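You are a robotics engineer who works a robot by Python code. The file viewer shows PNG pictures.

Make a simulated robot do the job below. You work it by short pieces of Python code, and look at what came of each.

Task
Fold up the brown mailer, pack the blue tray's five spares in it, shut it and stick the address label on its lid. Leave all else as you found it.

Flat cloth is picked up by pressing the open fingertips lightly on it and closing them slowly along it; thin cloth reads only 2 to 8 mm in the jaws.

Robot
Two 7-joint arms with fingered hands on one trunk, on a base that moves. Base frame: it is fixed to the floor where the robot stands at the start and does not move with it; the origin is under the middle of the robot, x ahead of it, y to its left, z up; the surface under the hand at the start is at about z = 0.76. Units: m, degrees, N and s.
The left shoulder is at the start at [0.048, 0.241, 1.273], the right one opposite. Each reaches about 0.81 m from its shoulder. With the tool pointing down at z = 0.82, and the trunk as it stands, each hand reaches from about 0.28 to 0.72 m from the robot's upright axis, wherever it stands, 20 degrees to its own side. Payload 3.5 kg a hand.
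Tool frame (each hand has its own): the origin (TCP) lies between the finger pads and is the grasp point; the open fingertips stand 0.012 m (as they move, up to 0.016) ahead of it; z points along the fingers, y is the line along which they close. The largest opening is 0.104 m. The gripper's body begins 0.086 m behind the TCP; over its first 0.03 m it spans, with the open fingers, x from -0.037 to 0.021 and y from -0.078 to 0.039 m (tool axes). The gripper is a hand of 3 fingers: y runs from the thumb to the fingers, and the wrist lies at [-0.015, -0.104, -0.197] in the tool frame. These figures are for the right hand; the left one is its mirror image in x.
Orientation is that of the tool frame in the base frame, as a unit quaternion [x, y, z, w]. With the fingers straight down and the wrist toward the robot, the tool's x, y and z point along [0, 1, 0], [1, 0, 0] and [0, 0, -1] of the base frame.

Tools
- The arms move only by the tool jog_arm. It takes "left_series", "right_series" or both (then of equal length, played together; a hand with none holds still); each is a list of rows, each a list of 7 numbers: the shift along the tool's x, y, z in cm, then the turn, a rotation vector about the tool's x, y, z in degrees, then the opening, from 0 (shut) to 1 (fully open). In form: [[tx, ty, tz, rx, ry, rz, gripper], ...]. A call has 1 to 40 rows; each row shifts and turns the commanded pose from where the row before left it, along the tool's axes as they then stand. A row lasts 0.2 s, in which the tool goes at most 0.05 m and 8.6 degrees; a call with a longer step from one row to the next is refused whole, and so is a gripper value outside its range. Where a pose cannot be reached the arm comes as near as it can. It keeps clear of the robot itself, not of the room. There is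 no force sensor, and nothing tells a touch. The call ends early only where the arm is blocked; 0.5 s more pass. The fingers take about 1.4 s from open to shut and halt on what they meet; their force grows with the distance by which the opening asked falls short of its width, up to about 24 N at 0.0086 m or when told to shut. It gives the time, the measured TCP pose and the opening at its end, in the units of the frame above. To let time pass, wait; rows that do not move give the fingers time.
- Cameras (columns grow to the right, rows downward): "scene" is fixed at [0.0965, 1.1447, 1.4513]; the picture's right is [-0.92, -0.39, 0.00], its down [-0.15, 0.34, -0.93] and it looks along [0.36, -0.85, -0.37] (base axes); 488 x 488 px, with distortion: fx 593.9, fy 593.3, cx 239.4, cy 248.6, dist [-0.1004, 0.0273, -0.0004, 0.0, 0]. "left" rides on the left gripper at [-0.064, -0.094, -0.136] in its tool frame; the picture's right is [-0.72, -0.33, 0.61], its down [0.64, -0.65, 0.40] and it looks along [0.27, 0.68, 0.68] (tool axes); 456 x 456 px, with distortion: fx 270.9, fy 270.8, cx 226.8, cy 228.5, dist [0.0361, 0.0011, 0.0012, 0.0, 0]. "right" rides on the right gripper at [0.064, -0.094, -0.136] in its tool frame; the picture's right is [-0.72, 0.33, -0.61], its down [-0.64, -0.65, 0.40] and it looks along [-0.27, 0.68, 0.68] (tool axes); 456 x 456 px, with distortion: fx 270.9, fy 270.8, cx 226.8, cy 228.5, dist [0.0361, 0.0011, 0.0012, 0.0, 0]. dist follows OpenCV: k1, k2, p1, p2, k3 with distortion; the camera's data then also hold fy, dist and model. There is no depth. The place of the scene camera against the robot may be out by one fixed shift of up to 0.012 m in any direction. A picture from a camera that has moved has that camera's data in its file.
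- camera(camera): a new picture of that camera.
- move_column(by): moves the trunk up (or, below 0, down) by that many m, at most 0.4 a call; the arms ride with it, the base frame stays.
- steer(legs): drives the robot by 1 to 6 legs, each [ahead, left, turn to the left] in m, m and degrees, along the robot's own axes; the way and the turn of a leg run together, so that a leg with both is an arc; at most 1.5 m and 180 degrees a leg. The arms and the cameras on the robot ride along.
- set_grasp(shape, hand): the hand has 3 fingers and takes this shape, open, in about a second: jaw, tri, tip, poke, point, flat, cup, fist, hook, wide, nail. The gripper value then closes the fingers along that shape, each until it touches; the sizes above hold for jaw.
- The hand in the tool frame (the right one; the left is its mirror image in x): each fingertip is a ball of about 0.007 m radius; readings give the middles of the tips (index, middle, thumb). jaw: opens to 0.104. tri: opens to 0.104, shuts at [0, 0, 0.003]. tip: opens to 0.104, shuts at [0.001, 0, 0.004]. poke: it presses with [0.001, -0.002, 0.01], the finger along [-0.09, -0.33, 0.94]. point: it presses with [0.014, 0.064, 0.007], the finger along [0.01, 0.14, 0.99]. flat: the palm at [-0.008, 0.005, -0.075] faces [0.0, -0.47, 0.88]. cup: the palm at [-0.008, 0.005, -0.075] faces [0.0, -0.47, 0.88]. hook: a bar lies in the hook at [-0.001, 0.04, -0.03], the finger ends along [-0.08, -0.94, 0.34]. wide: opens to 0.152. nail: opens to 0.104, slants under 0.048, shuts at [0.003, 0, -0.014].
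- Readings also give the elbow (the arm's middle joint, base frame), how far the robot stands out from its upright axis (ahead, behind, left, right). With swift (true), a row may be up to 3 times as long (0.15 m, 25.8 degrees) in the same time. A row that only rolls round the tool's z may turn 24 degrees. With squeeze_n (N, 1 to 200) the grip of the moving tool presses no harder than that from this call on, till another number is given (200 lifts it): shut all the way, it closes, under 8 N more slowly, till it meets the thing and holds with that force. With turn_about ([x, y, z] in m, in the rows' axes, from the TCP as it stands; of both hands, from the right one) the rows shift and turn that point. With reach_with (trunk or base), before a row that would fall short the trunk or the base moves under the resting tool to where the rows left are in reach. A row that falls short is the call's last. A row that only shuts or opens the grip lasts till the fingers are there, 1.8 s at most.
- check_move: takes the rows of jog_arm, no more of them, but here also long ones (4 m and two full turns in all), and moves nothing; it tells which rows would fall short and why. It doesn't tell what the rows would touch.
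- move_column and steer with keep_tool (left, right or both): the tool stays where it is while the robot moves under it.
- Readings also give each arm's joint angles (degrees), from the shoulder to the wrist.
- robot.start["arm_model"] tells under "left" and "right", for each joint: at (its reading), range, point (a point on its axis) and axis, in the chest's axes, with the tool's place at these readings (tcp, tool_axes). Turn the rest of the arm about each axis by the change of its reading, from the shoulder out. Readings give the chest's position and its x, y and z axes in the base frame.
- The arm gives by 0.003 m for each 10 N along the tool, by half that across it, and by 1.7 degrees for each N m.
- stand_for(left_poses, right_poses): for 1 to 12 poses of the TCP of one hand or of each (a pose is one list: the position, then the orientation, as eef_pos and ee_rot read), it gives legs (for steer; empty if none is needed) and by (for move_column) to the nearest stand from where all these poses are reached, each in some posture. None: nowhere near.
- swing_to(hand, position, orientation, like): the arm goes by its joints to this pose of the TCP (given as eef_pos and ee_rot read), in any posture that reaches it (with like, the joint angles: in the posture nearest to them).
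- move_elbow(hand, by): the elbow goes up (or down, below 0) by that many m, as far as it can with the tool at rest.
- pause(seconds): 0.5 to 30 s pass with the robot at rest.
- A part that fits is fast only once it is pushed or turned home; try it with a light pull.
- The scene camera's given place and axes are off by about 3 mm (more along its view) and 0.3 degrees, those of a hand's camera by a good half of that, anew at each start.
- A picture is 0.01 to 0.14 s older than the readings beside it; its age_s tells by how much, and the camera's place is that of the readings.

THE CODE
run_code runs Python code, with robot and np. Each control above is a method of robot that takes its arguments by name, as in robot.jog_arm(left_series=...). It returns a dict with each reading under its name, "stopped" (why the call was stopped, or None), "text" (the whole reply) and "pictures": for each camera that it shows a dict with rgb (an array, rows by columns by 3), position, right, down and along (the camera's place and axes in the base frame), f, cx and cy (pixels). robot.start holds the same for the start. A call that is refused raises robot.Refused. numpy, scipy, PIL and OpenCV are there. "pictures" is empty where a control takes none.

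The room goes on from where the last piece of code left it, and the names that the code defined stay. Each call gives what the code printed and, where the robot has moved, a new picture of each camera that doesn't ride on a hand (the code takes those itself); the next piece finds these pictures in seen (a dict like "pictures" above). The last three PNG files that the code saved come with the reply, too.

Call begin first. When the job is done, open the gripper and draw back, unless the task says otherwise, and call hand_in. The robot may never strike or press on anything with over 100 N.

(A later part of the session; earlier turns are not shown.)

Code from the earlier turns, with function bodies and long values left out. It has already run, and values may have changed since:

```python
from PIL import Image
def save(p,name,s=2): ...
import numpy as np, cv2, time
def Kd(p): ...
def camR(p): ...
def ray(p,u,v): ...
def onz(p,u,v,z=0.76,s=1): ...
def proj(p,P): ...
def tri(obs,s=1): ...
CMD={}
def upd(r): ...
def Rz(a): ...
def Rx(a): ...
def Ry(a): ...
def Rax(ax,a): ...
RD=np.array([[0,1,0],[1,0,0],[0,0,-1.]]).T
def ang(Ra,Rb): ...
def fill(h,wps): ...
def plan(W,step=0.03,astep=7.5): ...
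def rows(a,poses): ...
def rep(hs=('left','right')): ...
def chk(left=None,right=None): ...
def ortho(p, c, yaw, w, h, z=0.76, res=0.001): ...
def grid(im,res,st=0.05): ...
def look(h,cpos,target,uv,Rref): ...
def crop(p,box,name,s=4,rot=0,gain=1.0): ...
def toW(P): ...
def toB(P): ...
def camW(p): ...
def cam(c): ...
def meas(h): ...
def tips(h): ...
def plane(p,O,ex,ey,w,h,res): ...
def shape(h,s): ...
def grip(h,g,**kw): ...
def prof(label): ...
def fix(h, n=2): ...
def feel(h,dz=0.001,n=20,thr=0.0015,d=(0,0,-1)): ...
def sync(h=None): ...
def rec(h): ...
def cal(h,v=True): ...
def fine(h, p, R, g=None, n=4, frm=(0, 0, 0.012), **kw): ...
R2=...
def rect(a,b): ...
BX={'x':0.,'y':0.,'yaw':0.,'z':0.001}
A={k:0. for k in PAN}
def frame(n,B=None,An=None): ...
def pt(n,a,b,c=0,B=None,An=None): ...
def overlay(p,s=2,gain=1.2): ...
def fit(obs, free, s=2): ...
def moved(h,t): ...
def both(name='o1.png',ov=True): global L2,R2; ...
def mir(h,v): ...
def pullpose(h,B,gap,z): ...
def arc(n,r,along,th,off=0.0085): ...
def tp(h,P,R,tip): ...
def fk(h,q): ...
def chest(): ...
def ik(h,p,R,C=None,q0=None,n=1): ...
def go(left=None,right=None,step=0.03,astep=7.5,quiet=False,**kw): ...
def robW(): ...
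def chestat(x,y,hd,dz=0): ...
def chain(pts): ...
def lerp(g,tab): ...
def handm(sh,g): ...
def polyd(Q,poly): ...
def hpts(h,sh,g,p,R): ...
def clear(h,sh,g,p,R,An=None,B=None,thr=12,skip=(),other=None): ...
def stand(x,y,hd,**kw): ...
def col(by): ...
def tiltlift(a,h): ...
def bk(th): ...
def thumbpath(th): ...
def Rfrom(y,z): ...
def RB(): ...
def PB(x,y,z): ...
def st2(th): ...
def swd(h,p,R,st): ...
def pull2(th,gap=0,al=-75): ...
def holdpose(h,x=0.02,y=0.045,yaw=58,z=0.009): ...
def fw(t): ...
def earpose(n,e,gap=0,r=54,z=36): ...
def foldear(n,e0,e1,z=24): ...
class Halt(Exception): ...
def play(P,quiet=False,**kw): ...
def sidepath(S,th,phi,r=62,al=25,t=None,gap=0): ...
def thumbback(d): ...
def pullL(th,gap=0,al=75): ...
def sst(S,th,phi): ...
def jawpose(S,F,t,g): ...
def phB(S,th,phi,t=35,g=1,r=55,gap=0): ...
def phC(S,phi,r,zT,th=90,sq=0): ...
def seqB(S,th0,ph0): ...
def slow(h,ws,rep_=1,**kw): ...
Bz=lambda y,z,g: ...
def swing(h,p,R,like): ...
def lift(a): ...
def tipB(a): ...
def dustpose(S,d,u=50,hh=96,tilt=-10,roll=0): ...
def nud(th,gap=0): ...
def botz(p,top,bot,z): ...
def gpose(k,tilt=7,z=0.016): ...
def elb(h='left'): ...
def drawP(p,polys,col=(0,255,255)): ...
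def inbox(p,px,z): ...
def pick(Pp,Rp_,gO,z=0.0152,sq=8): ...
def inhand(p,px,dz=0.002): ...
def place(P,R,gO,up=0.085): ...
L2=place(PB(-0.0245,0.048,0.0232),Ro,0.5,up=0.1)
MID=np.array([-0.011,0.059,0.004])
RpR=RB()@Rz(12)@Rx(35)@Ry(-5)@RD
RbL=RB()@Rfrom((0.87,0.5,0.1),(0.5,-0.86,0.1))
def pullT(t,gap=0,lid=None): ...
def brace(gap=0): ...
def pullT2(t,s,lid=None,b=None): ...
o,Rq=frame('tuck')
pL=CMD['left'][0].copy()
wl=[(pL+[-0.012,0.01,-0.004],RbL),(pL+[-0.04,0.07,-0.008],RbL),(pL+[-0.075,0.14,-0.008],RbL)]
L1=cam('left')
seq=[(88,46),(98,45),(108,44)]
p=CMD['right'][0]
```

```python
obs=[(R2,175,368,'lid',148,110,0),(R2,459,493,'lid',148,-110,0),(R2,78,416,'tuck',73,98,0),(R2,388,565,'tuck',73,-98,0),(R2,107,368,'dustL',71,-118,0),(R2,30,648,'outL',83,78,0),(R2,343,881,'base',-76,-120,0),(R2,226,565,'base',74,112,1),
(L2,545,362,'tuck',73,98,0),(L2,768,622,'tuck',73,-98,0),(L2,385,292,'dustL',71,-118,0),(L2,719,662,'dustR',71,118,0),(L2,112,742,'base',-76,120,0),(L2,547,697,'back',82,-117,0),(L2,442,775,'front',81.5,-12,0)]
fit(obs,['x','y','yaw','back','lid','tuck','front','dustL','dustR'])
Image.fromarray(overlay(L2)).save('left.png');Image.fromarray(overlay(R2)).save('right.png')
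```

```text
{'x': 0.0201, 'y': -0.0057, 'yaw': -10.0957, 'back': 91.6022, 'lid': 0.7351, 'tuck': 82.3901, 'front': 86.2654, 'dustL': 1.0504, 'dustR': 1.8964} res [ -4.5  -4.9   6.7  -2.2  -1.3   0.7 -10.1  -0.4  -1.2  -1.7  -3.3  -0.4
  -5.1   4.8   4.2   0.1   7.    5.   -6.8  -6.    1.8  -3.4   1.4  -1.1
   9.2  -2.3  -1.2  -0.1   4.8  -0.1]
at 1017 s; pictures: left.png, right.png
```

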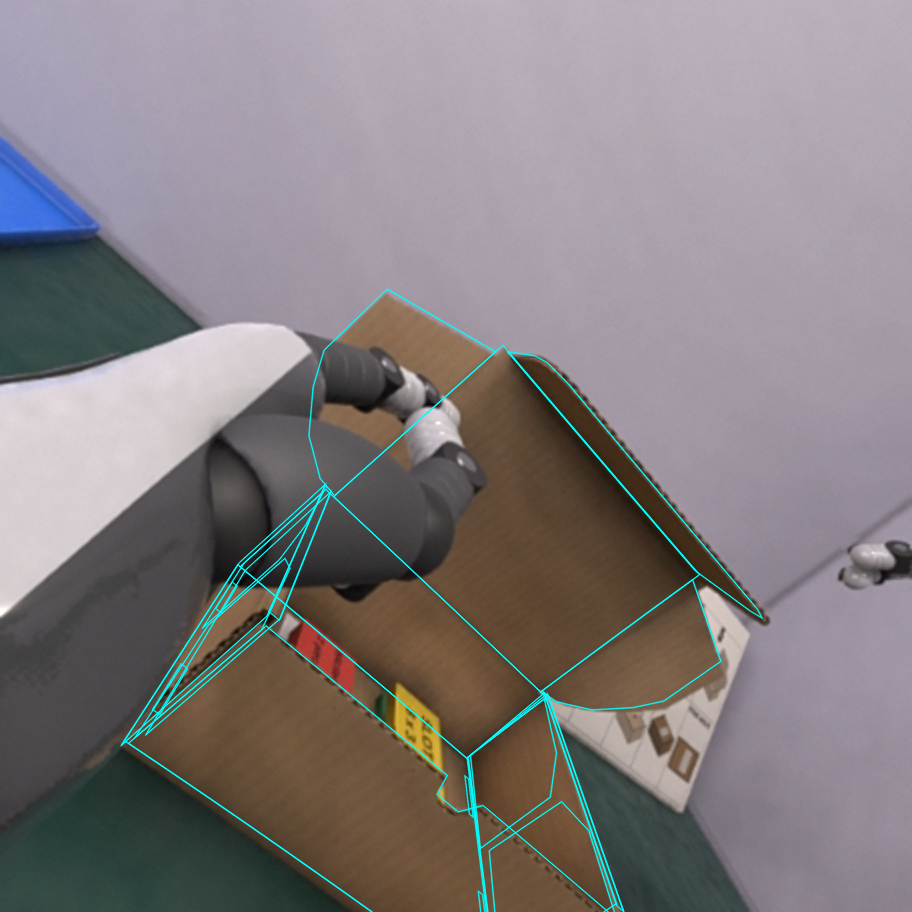

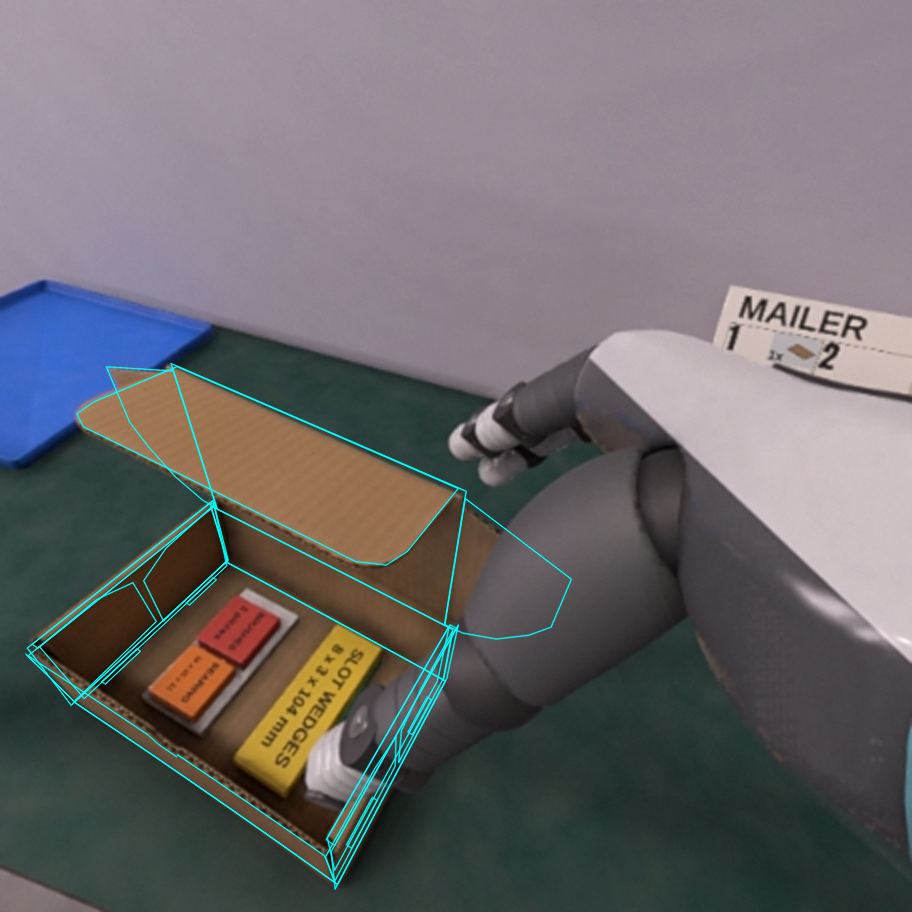

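```python
A.update(back=89.5,lid=2.5,front=87.5); BX.update(x=0.0185,y=-0.0045,yaw=-10.5)
print(inbox(R2,[(193,643),(226,670),(188,713),(148,686)],0.024)); print(inbox(R2,[(338,624),(380,647),(283,787),(234,757)],0.019))
st=(*robW()[0],robW()[1])
def dustpush(S,d,gap=0,lid=None,u=56,hh=56):
    h='left' if S=='L' else 'right'; s=1 if S=='L' else -1
    An=dict(A); An['dust'+S]=d
    if lid is not None: An['lid']=lid
    z=np.array([0.0,-s*0.96,-0.28]); R=RB()@Rz(s*np.interp(d,[0,40,110],[-6,0,12]))@Rfrom((1,0,0),z)
    return tp(h,pt('dust'+S,u,-s*hh,-(8.5+gap),An=An),R,MID),An
RLh=RB()@Rz(-35)@Ry(-8)@RD; PLh=PB(-0.024,0.048,0.0335)
print(clear('left','jaw',0.05,PLh,RLh,thr=40), swd('left',PLh,RLh,st))
for d in (0,20,45,70,90,110):
    w,An=dustpush('R',d); print(d,np.round(w[0],3),round(swd('right',*w,st),3),clear('right','jaw',1,*w,An=An,thr=20,other=('jaw',0.05,PLh,RLh)))
w0=dustpush('R',2,gap=14)[0]
wr=[(np.array([-0.04,-0.27,0.25]),RB()@Rz(5)@Rx(55)@RD),(w0[0]+[0,-0.09,0.02],w0[1]),(w0[0]+[0,-0.035,0],w0[1]),w0]
for w in wr: print('R',np.round(w[0],3),clear('right','jaw',1,*w,thr=25))
r=chk(right=wr+[dustpush('R',d)[0] for d in (0,45,90,110)])
```

```text
[[ -6.   67.   24. ]
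 [-10.1  29.2  24. ]
 [-46.6  28.7  24. ]
 [-46.1  68.3  24. ]]
[[ 67.2 -18.6  19. ]
 [ 67.4 -61.   19. ]
 [-50.6 -59.9  19. ]
 [-52.1 -18.4  19. ]]
thumb/front:12 thumb/base:20 index/base:21 middle/base:21 thumb/table:22 index/table:23 middle/table:23 thumb/inL:31 thumb/strL:31 thumb/earFL:35 thumb/outL:36 0.4407113341222534
0 [ 0.011 -0.179  0.151] 0.437 index/dustR:-4 middle/dustR:0
20 [-0.008 -0.172  0.15 ] 0.411 index/dustR:-2 middle/dustR:0
45 [-0.028 -0.154  0.149] 0.382 index/dustR:-3 middle/dustR:0
70 [-0.039 -0.129  0.149] 0.359 index/dustR:-4 middle/dustR:0
90 [-0.041 -0.106  0.149] 0.349 index/dustR:-4 middle/dustR:0
110 [-0.036 -0.083  0.149] 0.347 index/dustR:-5 middle/dustR:0
R [-0.04 -0.27  0.25] 
R [ 0.022 -0.272  0.171] 
R [ 0.022 -0.217  0.151] index/dustR:24
R [ 0.022 -0.182  0.151] index/dustR:10 middle/dustR:13
every row is in reach
right fingertips at the last pose, as now bent (base frame): [[0.549, -0.361, 0.915], [0.548, -0.365, 0.898], [0.453, -0.294, 0.909]]
at 1019 s; pictures: scene
```

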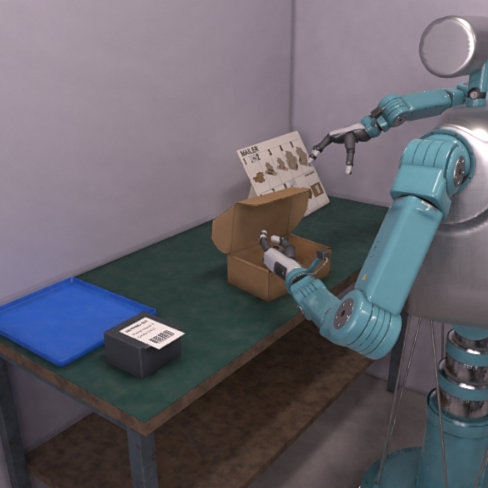

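```python
IDX=np.array([0.006,0.059,0.003])
def dustpush(S,d,gap=0,lid=None,u=55,hh=63):
    h='left' if S=='L' else 'right'; s=1 if S=='L' else -1
    An=dict(A); An['dust'+S]=d
    if lid is not None: An['lid']=lid
    z=np.array([0.0,-s*0.96,-0.28]); R=RB()@Rz(s*np.interp(d,[0,40,110],[-6,0,12]))@Rfrom((1,0,0),z)
    return tp(h,pt('dust'+S,u,-s*hh,-(8.5+gap),An=An),R,IDX),An
PLh=PB(-0.027,0.048,0.0335); RLh=RB()@Rz(-35)@Ry(-4)@RD
wl0=[(np.array([-0.09,0.2,0.19]),RB()@Rz(-30)@Rx(-35)@RD)]
wl=[(np.array([-0.06,0.18,0.15]),RLh,0.05),(PB(-0.05,0.06,0.115),RLh,0.05),(PB(-0.035,0.05,0.085),RLh,0.05),(PLh+[0,0,0.02],RLh,0.05)]
print(clear('left','point',1,*wl0[0],thr=30))
for w in wl: print(clear('left','jaw',0.05,w[0],w[1],thr=30))
r=chk(left=wl0+wl)
```

```text
thumb/front:27 palm/tuck:29
thumb/front:23
thumb/front:19
left hand would fall short: row 2, 3, 4, 5 (row 2: joint 3, 7 at its end (1 is at the shoulder); short by 0.019 m and 13.0 degrees; another posture of the arm reaches the last pose; with reach_with the robot looks for a place from which the rows are in reach)
left fingertips at the last pose, as now bent (base frame): [[0.587, -0.273, 0.818], [0.571, -0.198, 0.87], [0.568, -0.246, 0.843]]
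at 1022 s; pictures: scene
```

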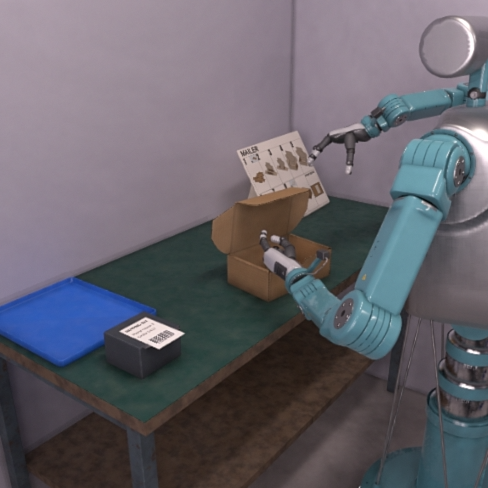

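```python
wl0=[(np.array([-0.1,0.2,0.2]),RbL),(np.array([-0.1,0.33,0.24]),RbL)]
r=chk(left=wl0)
if 'every row' in r['text']:
    go(left=wl0); shape('left','jaw'); grip('left',0.05)
    swing('left',[-0.08,0.33,0.2],RLh,like=[15,40,-10,115,45,-75,0])
    r=chk(left=wl)
```

```text
every row is in reach
left fingertips at the last pose, as now bent (base frame): [[0.6, 0.093, 1.02], [0.529, 0.141, 0.984], [0.566, 0.117, 1.017]]
left t 1025.9 pos [-0.0998  0.3296  0.239 ] err mm [ 0.2 -0.4 -1. ] aerr 0.2 w 0.0961 q [-8.0, 88.8, -35.5, 107.0, 60.4, 56.0, 94.5]
left t 1033.8 pos [-0.0806  0.3298  0.2018] err mm [0. 0. 0.] aerr 0.0 w 0.005 q [19.7, 40.9, 15.0, 116.7, 71.7, -95.8, -26.3]
None
every row is in reach
left fingertips at the last pose, as now bent (base frame): [[0.569, -0.225, 0.809], [0.583, -0.217, 0.809], [0.563, -0.204, 0.808]]
at 1034 s; pictures: scene
```

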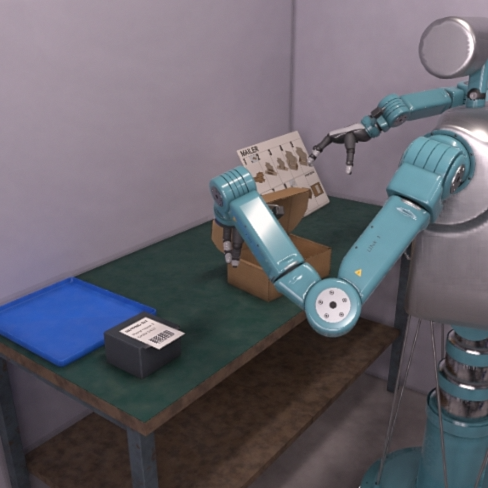

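```python
go(left=wl); fine('left',PLh+[0,0,0.008],RLh,0.05,n=2,frm=(0,0,0.012))
w0=dustpush('R',2,gap=12)[0]
wr=[(np.array([-0.04,-0.27,0.25]),RB()@Rz(5)@Rx(55)@RD),(w0[0]+[0,-0.09,0.02],w0[1]),(w0[0]+[0,-0.04,0],w0[1])]
go(right=wr); rep(); both()
```

```text
left t 1039.5 pos [0.0027 0.0485 0.0548] err mm [2.  0.9 1.3] aerr 0.2 w 0.005 q [32.9, 12.7, -31.9, 95.5, 32.0, -69.3, -10.8]
cal left 2 [1.1 0.5 0.9] 0.21
right t 1045.5 pos [ 0.0189 -0.2207  0.141 ] err mm [-1.3  3.2 -0.7] aerr 0.2 w 0.0979 q [31.4, 55.3, -44.2, 87.5, 150.0, -24.6, -18.4]
left t 1045.5 pos [0.0013 0.0478 0.0401] err mm [ 0.6  0.2 -1.4] aerr 0.2 w 0.005 q [31.8, 12.5, -32.2, 93.9, 31.6, -67.0, -11.7]
right t 1045.5 pos [ 0.0189 -0.2207  0.141 ] err mm [-1.3  3.2 -0.7] aerr 0.2 w 0.0979 q [31.4, 55.3, -44.2, 87.5, 150.0, -24.6, -18.4]
at 1046 s; pictures: scene, left.png, right.png
```

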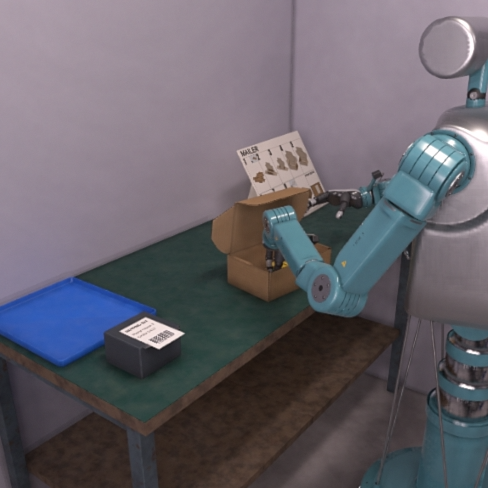

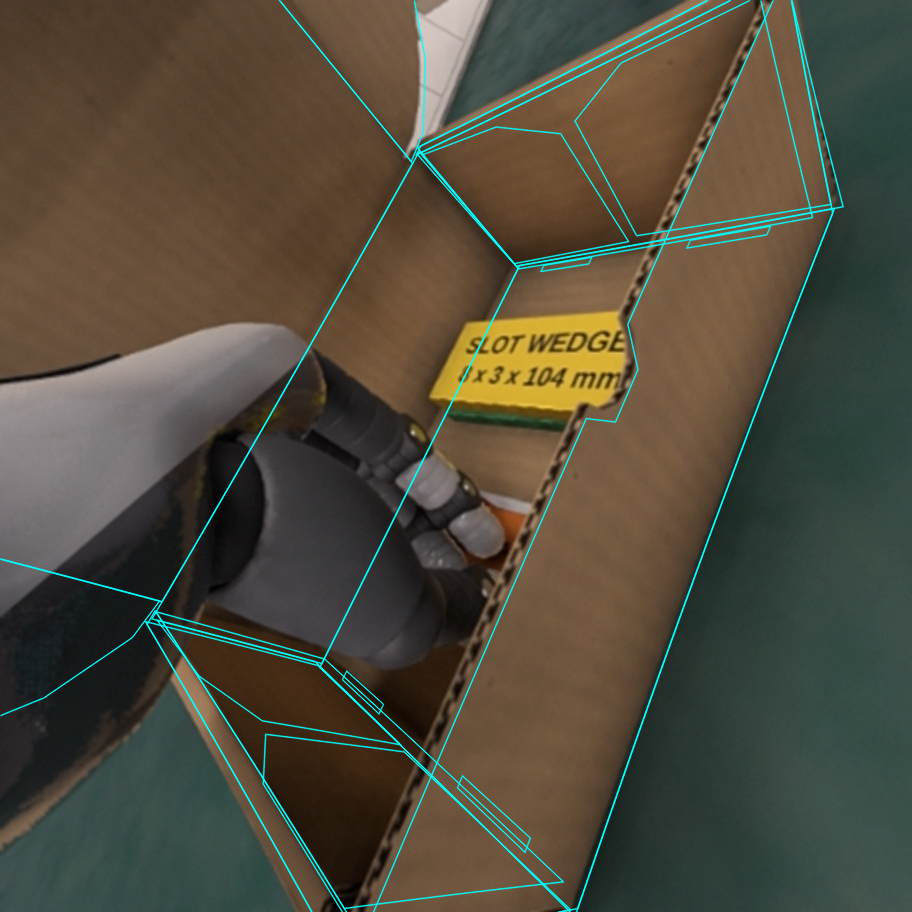

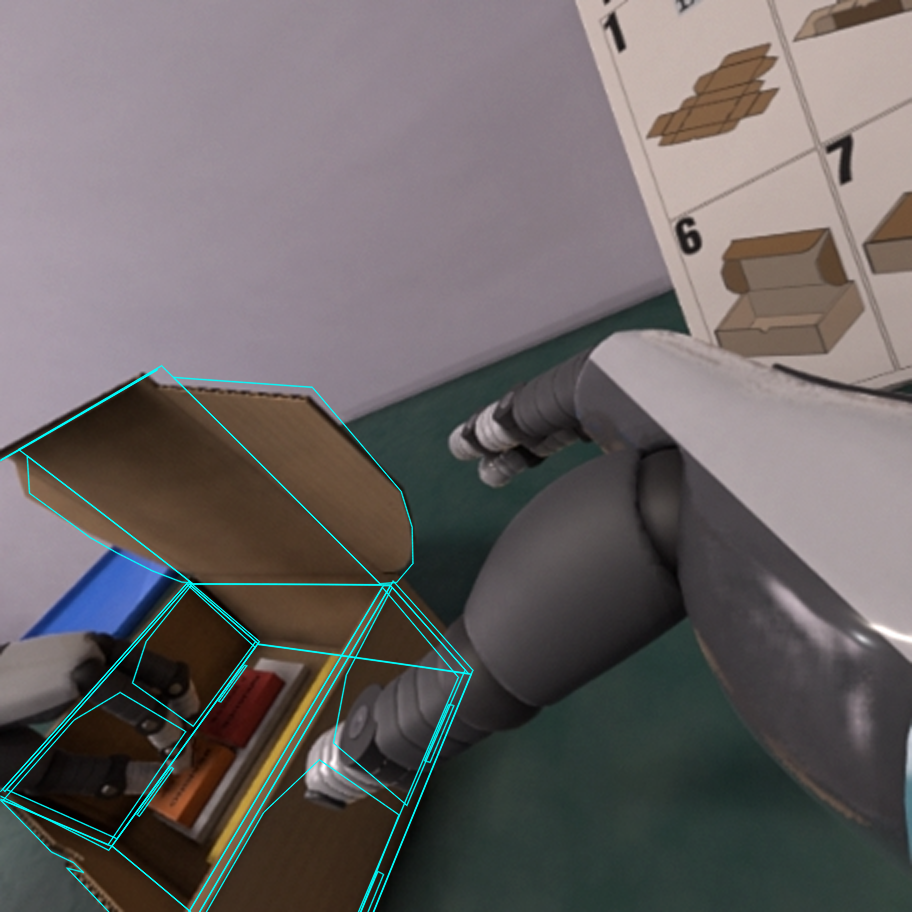

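```python
fit([(R2,146,373,'lid',148,-110,0),(R2,309,398,'dustR',71,118,0),(R2,403,490,'dustR',71,65,0)],['lid','dustR'])
for z in (0.037,0.034,0.032):
    go(left=[([PLh[0],PLh[1],z],RLh,0.05)],quiet=True); upd(robot.pause(seconds=0.5)); print(z,np.round(meas('left')[0],4),np.round(tips('left')[:,2],4))
w0=dustpush('R',2,gap=10)[0]
fine('right',*w0,n=2,frm=(0,-0.03,0))
go(right=[dustpush('R',d)[0] for d in (2,12,24,36,48,60)],step=0.007)
A['dustR']=60; both()
```

```text
{'lid': 5.3576, 'dustR': -0.2854} res [ 1.9  3.6 -2.  -5.2 -2.8  2.1]
0.037 [0.0022 0.0477 0.0385] [0.0348 0.0358 0.0348]
0.034 [0.0006 0.0471 0.0387] [0.035  0.036  0.0336]
0.032 [0.0008 0.0464 0.0373] [0.0336 0.0346 0.0334]
cal right 7 [0.4 0.2 0.1] 0.11
right t 1059.1 pos [-0.0376 -0.1423  0.1386] err mm [ 1.5 -0.1  1.4] aerr 0.7 w 0.0961 q [23.2, 56.6, -51.1, 112.3, 138.1, 9.3, -8.9]
at 1060 s; pictures: scene, left.png, right.png
```

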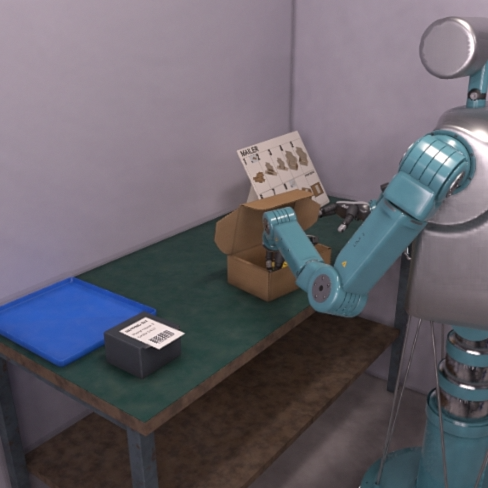

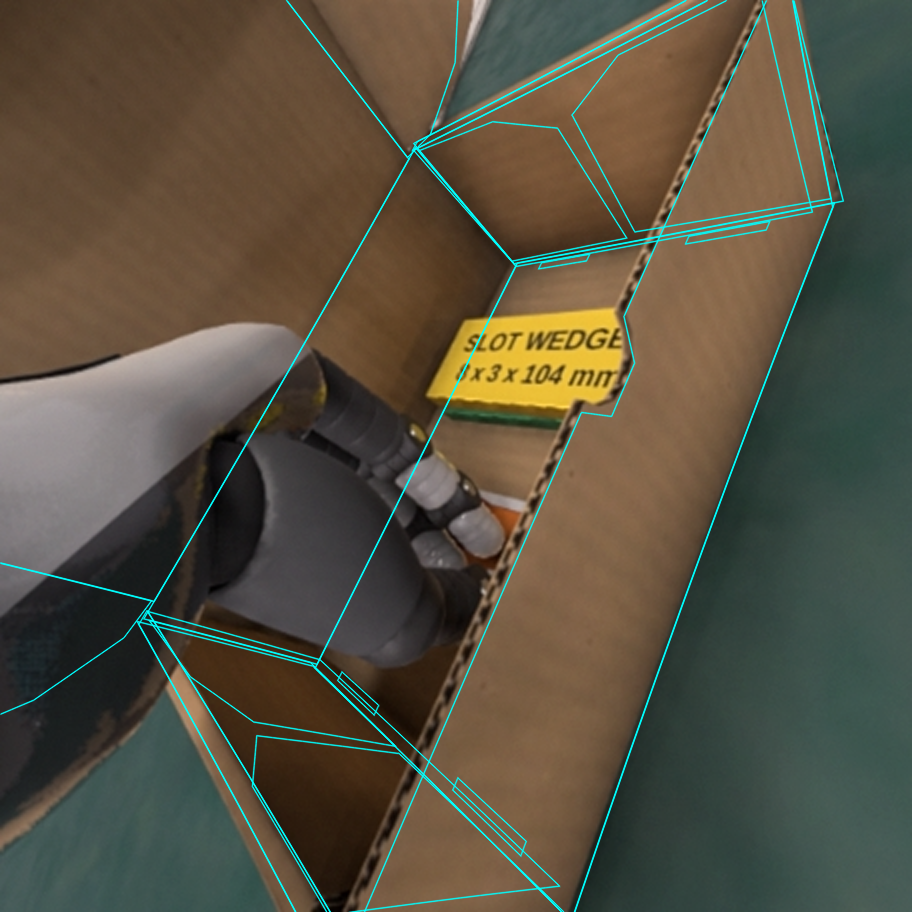

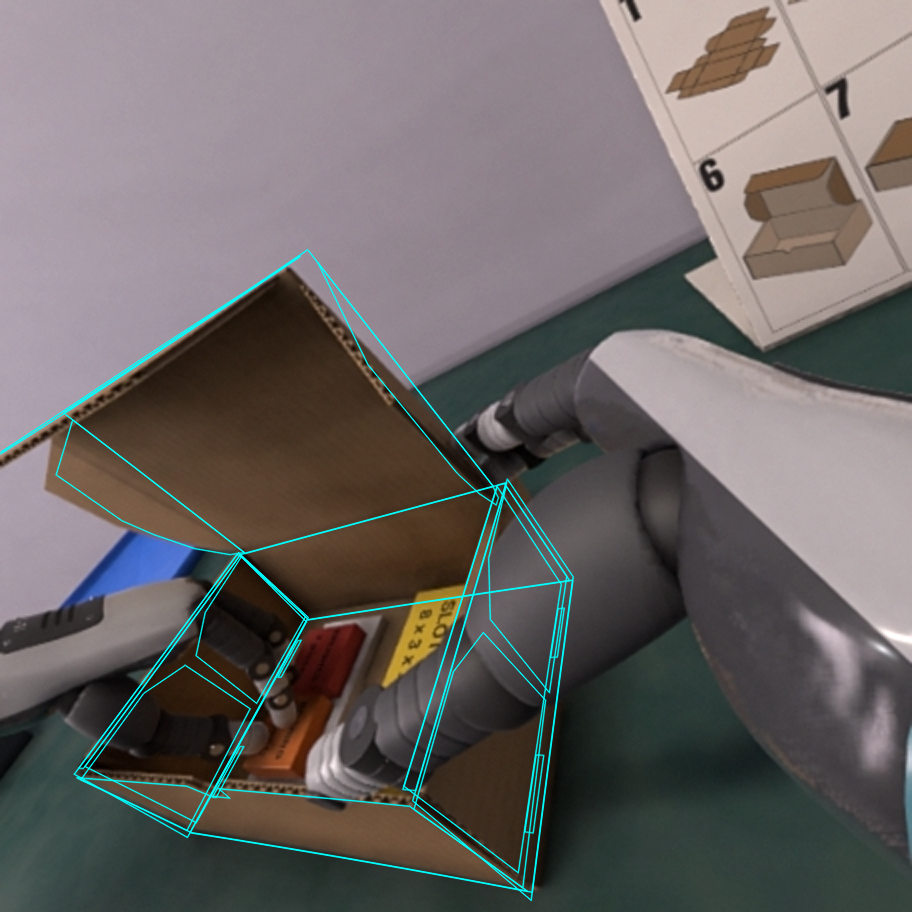

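```python
go(left=[([PLh[0],PLh[1],0.0355],RLh,0.05)],quiet=True)
ws=[dustpush('R',d,lid=l)[0] for d,l in ((70,8),(82,7),(95,6),(108,5))]
back=[dustpush('R',d,lid=5)[0] for d in (95,82,70)]
r=chk(right=ws+back)
go(right=ws,step=0.008)
R1=cam('right'); L1=cam('left')
go(right=back,step=0.01)
p,R=CMD['right'][:2]; go(right=[(p+[-0.005,-0.035,0.0],R)])
A.update(dustR=108,lid=5); Image.fromarray(overlay(R1)).save('r1.png')
A['dustR']=80; rep(); both()
```

```text
every row is in reach
right fingertips at the last pose, as now bent (base frame): [[0.535, -0.4, 0.903], [0.533, -0.404, 0.885], [0.43, -0.345, 0.898]]
right t 1064.4 pos [-0.0392 -0.09    0.1372] err mm [ 0.9 -1.1  0.6] aerr 0.4 w 0.0972 q [27.8, 49.0, -61.4, 117.5, 143.5, 30.3, -18.1]
right t 1066.6 pos [-0.0425 -0.1301  0.1374] err mm [-0.3  1.5  0.3] aerr 0.2 w 0.0971 q [24.4, 56.3, -54.5, 114.5, 138.5, 14.2, -9.7]
right t 1068.2 pos [-0.0485 -0.1667  0.1373] err mm [-1.3 -0.1  0.2] aerr 0.4 w 0.0971 q [14.8, 58.7, -42.8, 113.9, 132.1, 7.2, -3.9]
left t 1068.2 pos [0.0014 0.0476 0.0386] err mm [ 0.7 -0.1  3.1] aerr 0.4 w 0.0051 q [31.8, 12.4, -32.3, 93.4, 31.6, -66.4, -11.9]
right t 1068.2 pos [-0.0485 -0.1667  0.1373] err mm [-1.3 -0.1  0.2] aerr 0.4 w 0.0971 q [14.8, 58.7, -42.8, 113.9, 132.1, 7.2, -3.9]
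at 1069 s; pictures: scene, r1.png, left.png, right.png
```

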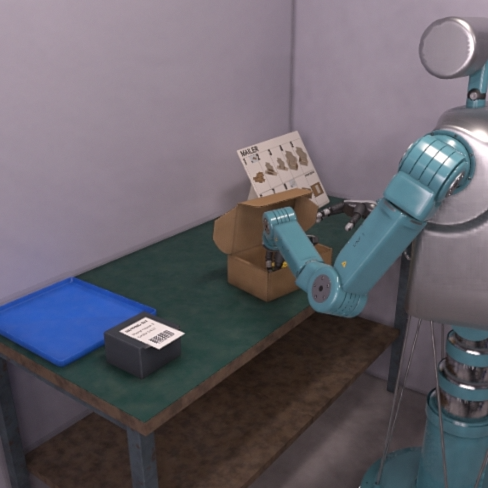

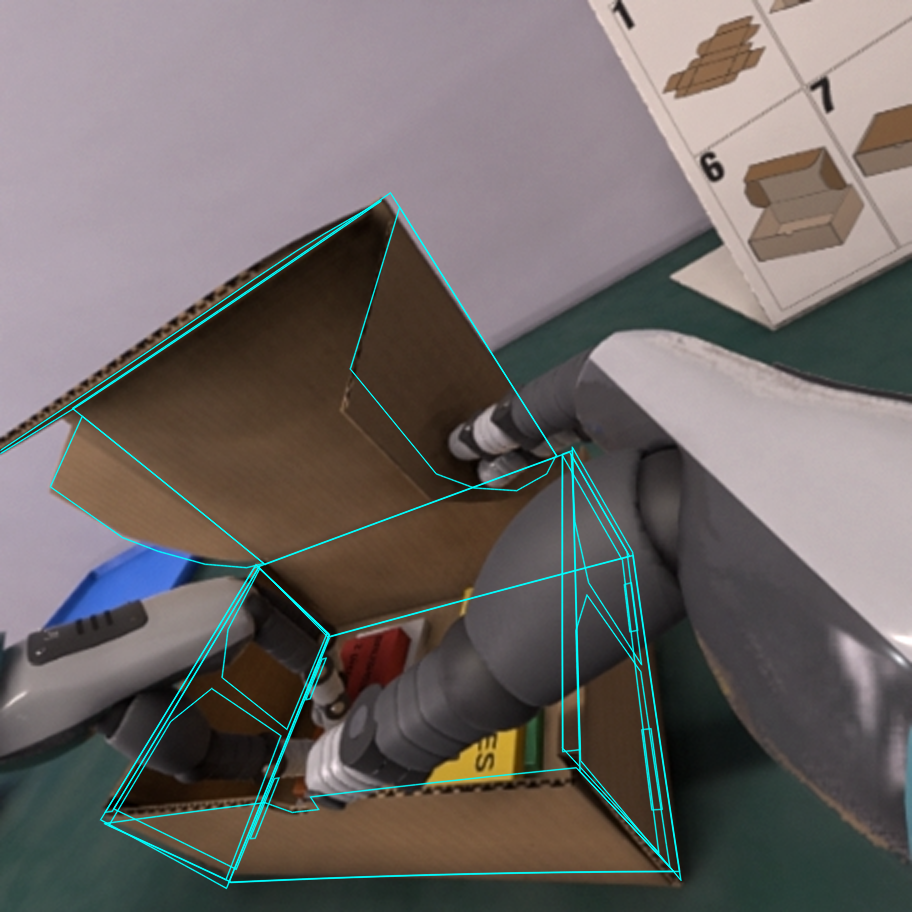

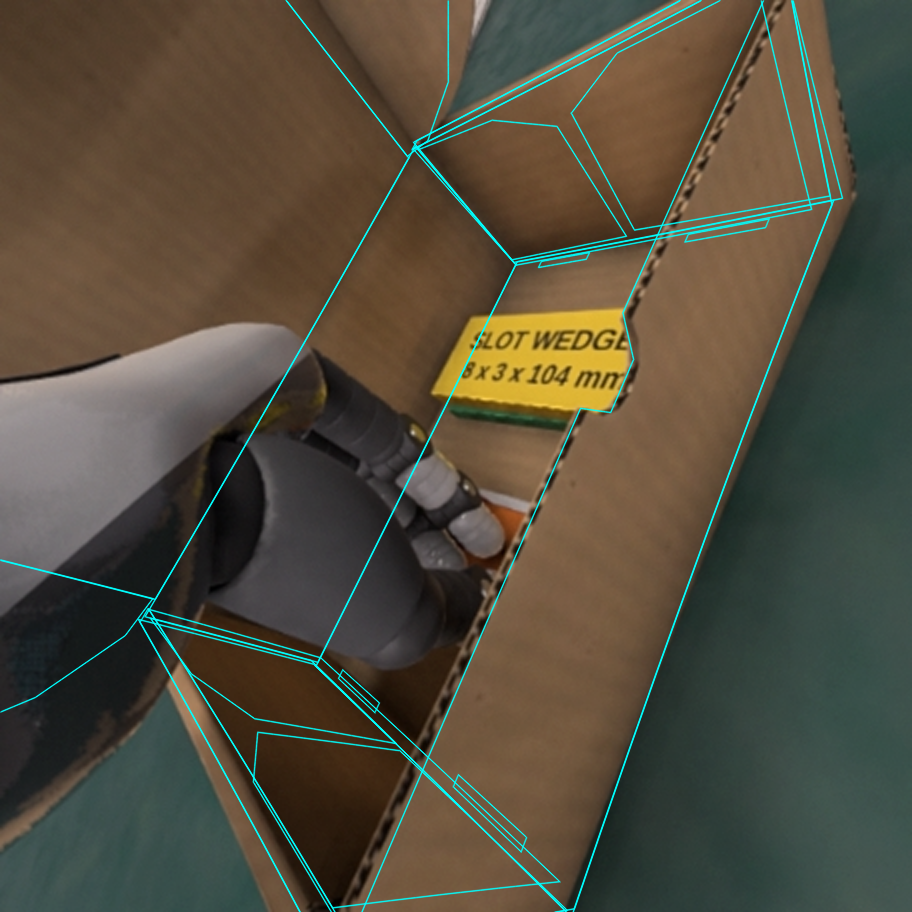

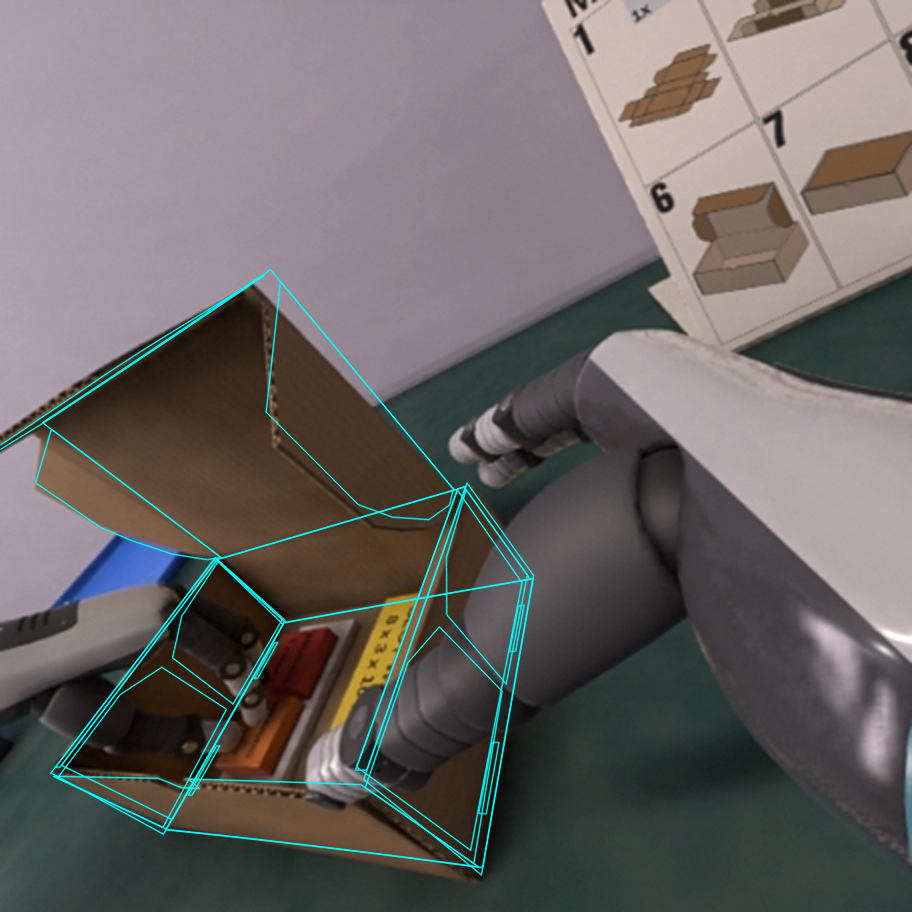

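```python
obs=[(R2,252,285,'lid',148,-110,0),(R2,277,446,'dustR',71,118,0),(R2,374,525,'dustR',71,65,0),(R2,482,879,'base',-76,-120,-1),(R2,33,483,'dustL',71,-118,0),(R2,38,432,'lid',148,110,0),(R2,283,621,'base',74,112,1),
(L2,855,200,'base',-76,-120,-1),(L2,579,410,'front',81.5,-12,0),(L2,631,311,'front',81.5,12,0),(L2,420,143,'back',82,-117,0),(L2,520,262,'base',74,-112,1)]
fit(obs,['x','y','yaw','back','lid','dustR','front'])
Image.fromarray(overlay(L2)).save('left.png');Image.fromarray(overlay(R2)).save('right.png')
Ax=dict(A); fit([(R1,384,198,'lid',148,-110,0),(R1,342,408,'dustR',71,118,0),(R1,428,498,'dustR',71,65,0)],['lid','dustR']); A.update(Ax)
```

```text
{'x': 0.0167, 'y': -0.0055, 'yaw': -11.9659, 'back': 86.4064, 'lid': 14.1779, 'dustR': 76.8937, 'front': 87.7013} res [ 7.1  0.3 -0.9 -1.   0.1 -0.3 -0.4  4.4  0.6  5.  -4.1  0.9  7.5 -0.6
 -2.9 -2.7  3.5  0.9 -3.4  3.4 -1.6 -2.7  0.8  2.2]
{'lid': 14.2506, 'dustR': 115.8702} res [ 4.5  5.5 -1.3 -0.5  1.5 -2.3]
at 1069 s; pictures: left.png, right.png
```

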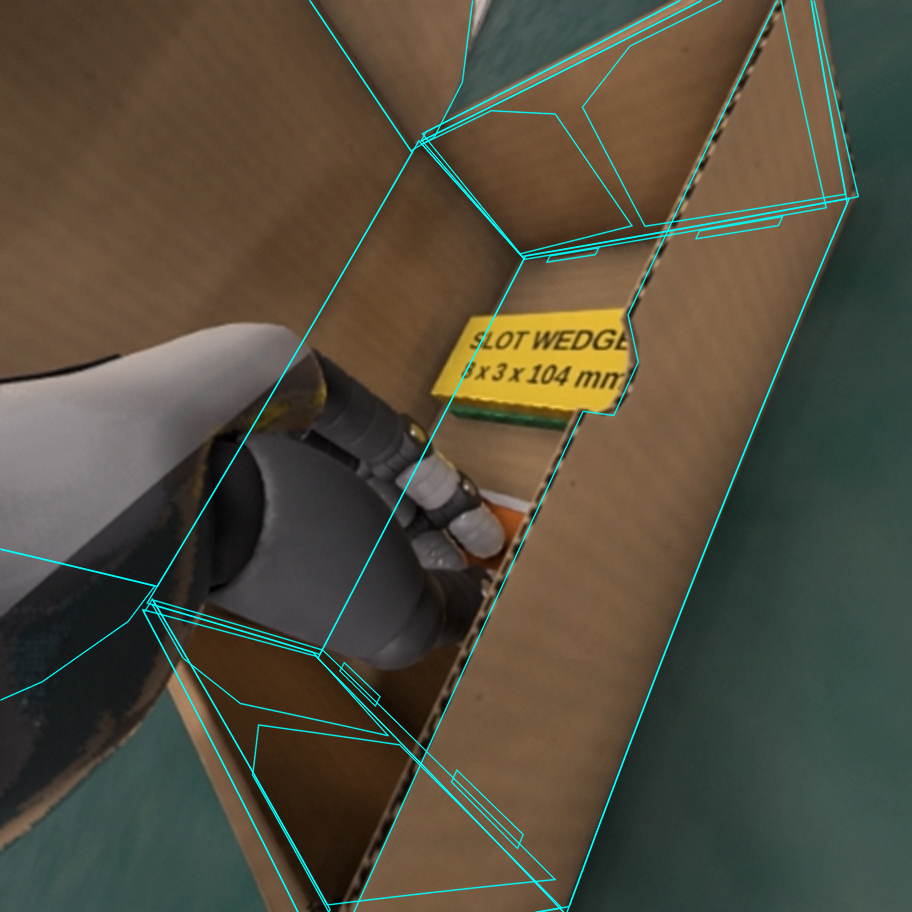

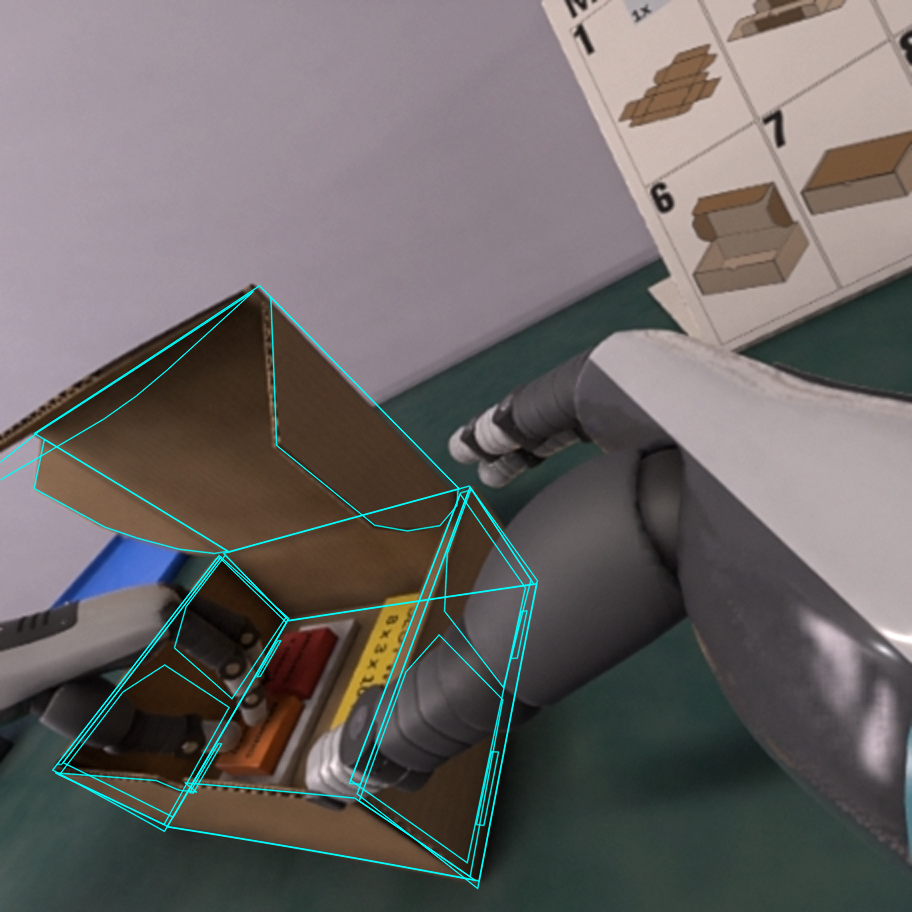

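```python
A['tuck']=75
ws=[dustpush('R',77,gap=8)[0]]+[dustpush('R',d)[0] for d in (85,100,112,124)]
for d in (100,124): 
    w,An=dustpush('R',d); print(clear('right','jaw',1,*w,An=An,thr=15,other=('jaw',0.05,PLh,RLh)),'|',clear('left','jaw',0.05,PLh,RLh,An=An,thr=25))
back=[dustpush('R',d)[0] for d in (110,95,78)]
r=chk(right=ws+back)
go(right=ws,step=0.009)
R1=cam('right')
go(right=back,step=0.012)
p,R=CMD['right'][:2]; go(right=[(p+[-0.005,-0.03,0.0],R)])
A.update(dustR=124); Image.fromarray(overlay(R1)).save('r1.png')
A['dustR']=85; both()
```

```text
index/dustR:-1 middle/dustR:4 | thumb/front:12 thumb/base:20 index/base:21 middle/base:21 thumb/table:22 index/table:23 middle/table:23
index/dustR:0 middle/dustR:5 | thumb/front:12 thumb/base:20 index/base:21 middle/base:21 thumb/table:22 index/table:23 middle/table:23
every row is in reach
right fingertips at the last pose, as now bent (base frame): [[0.527, -0.391, 0.896], [0.527, -0.395, 0.88], [0.427, -0.331, 0.891]]
right t 1074.5 pos [-0.0384 -0.0746  0.1327] err mm [-0.6 -0.4  2.1] aerr 0.5 w 0.0979 q [27.4, 45.2, -62.3, 116.7, 142.8, 34.4, -19.6]
right t 1076.6 pos [-0.0487 -0.1196  0.1318] err mm [1.3 2.2 1.5] aerr 0.4 w 0.0951 q [23.5, 54.5, -56.5, 116.3, 137.2, 20.5, -10.5]
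right t 1077.6 pos [-0.0553 -0.1497  0.1315] err mm [-0.3  2.1  1.2] aerr 0.4 w 0.0951 q [17.2, 58.0, -49.6, 116.6, 131.2, 16.0, -4.1]
at 1079 s; pictures: scene, r1.png, left.png, right.png
```

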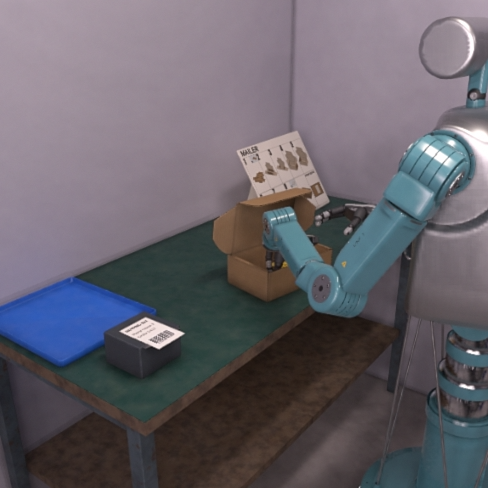

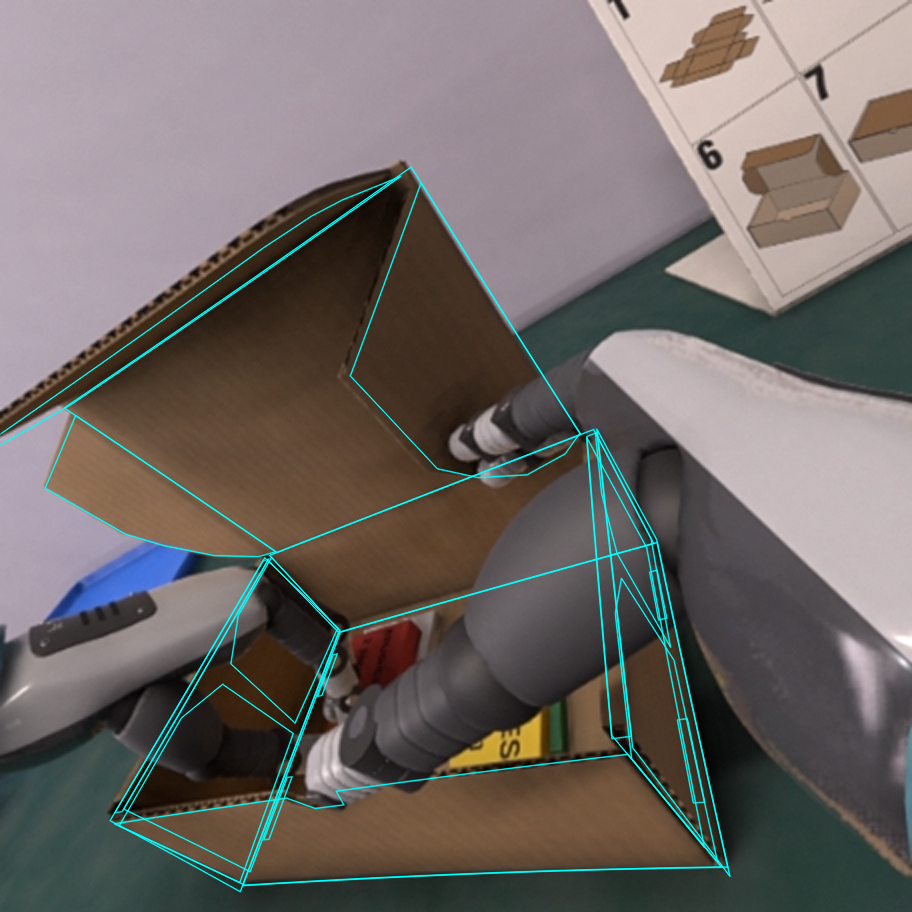

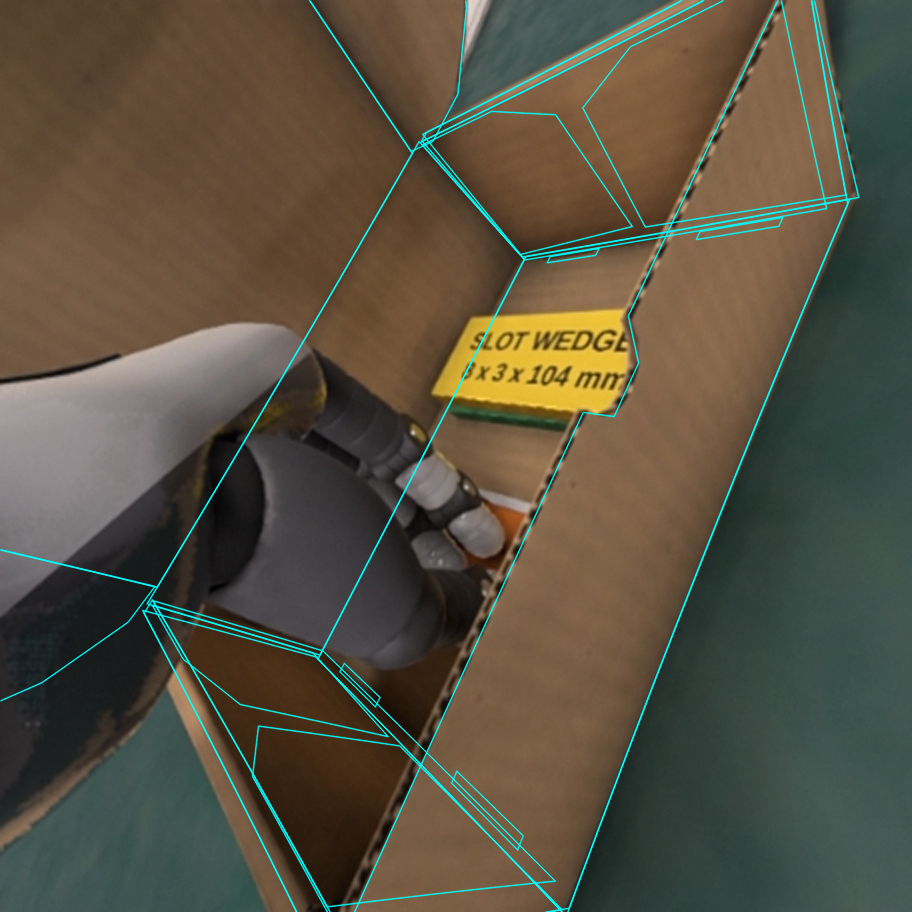

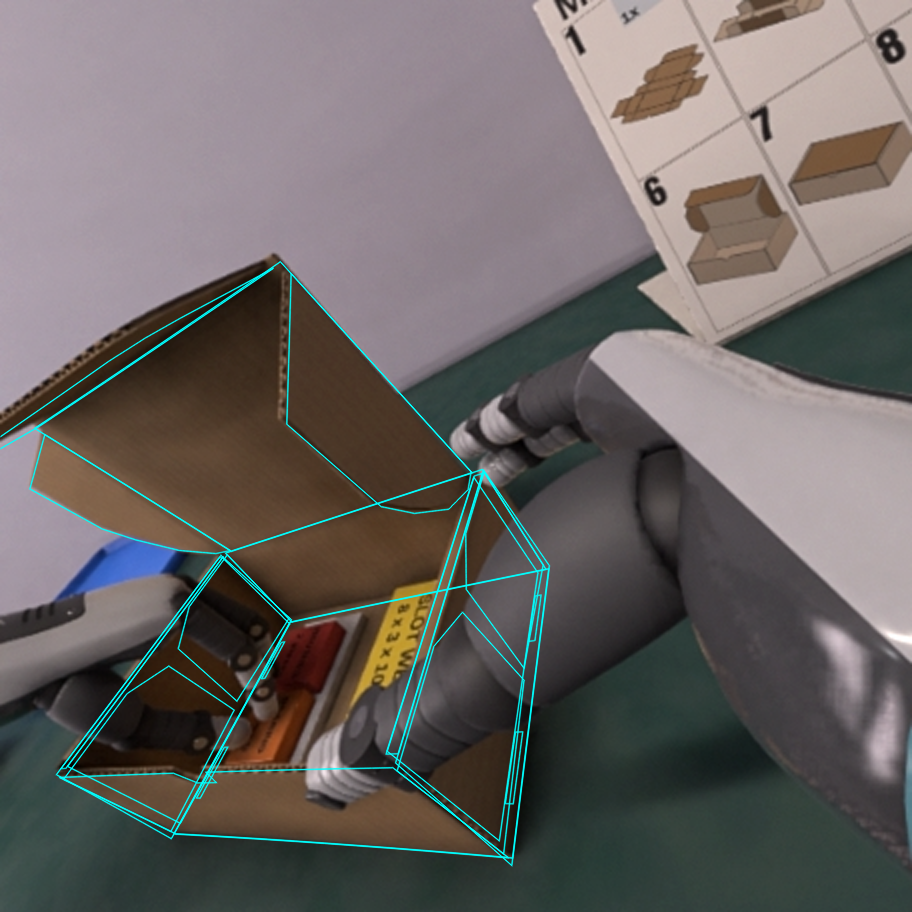

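```python
A.update(dustR=86.5,tuck=71,lid=13.5)
Rl2=RB()@Rz(-35)@Ry(-12)@RD
wl=[(PLh+[0,0,0.025],RLh,0.05),(PB(-0.03,0.055,0.085),Rl2,0.05),(PB(-0.045,0.075,0.112),Rl2,0.05),(PB(-0.06,0.18,0.125),Rl2,0.05),(np.array([-0.03,0.3,0.17]),Rz(-25)@Rx(-25)@RD,0.05)]
for w in wl: print('L',clear('left','jaw',0.05,w[0],w[1],thr=25))
r=chk(left=wl)
RRh=RB()@Rz(38)@Ry(-10)@RD; PRh=PB(-0.022,-0.039,0.029)
wr0=[(CMD['right'][0]+[-0.03,-0.1,0.03],CMD['right'][1]),(np.array([-0.11,-0.34,0.23]),CMD['right'][1])]
r=chk(right=wr0)
wr=[(PB(-0.07,-0.19,0.125),RRh,0.05),(PB(-0.048,-0.07,0.112),RRh,0.05),(PB(-0.028,-0.043,0.08),RRh,0.05),(PRh+[0,0,0.02],RRh,0.05)]
for w in wr+[(PRh,RRh)]: print('R',clear('right','jaw',0.05,w[0],w[1],thr=25))
```

```text
L thumb/front:20
L thumb/front:24
L 
L 
L 
every row is in reach
left fingertips at the last pose, as now bent (base frame): [[0.602, 0.027, 0.926], [0.612, 0.039, 0.919], [0.589, 0.045, 0.925]]
every row is in reach
right fingertips at the last pose, as now bent (base frame): [[0.417, -0.59, 0.996], [0.415, -0.592, 0.979], [0.315, -0.528, 0.99]]
R 
R 
R 
R thumb/front:18
R thumb/front:11 thumb/base:15 index/base:17 middle/base:17 thumb/table:17 index/table:19 middle/table:19
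at 1081 s; pictures: scene
```

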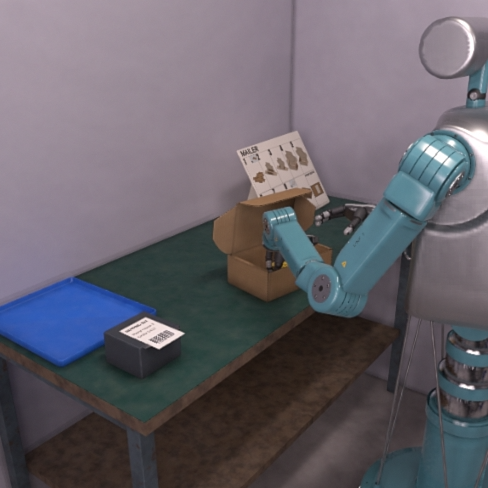

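```python
go(left=wl,step=0.02)
go(right=wr0); grip('right',0.05)
swing('right',[-0.09,-0.32,0.19],RRh,like=[25,40,-20,115,50,-75,0])
r=chk(right=wr+[(PRh,RRh)]); both()
```

```text
left t 1087.1 pos [-0.0304  0.3015  0.1682] err mm [-0.4  1.5 -1.8] aerr 0.4 w 0.0041 q [28.1, 42.8, 0.2, 97.9, 76.5, -84.6, -4.3]
right t 1089.1 pos [-0.1119 -0.3412  0.231 ] err mm [-1.9 -1.2  1. ] aerr 0.3 w 0.0951 q [-38.1, 54.2, 33.5, 119.2, 127.9, -28.3, 8.4]
right t 1094.2 pos [-0.0903 -0.3203  0.1904] err mm [0. 0. 0.] aerr 0.0 w 0.0049 q [-2.0, 59.9, 11.8, 130.9, 63.1, -62.6, 5.2]
None
every row is in reach
right fingertips at the last pose, as now bent (base frame): [[0.543, -0.285, 0.787], [0.546, -0.302, 0.787], [0.524, -0.295, 0.784]]
at 1094 s; pictures: scene, left.png, right.png
```

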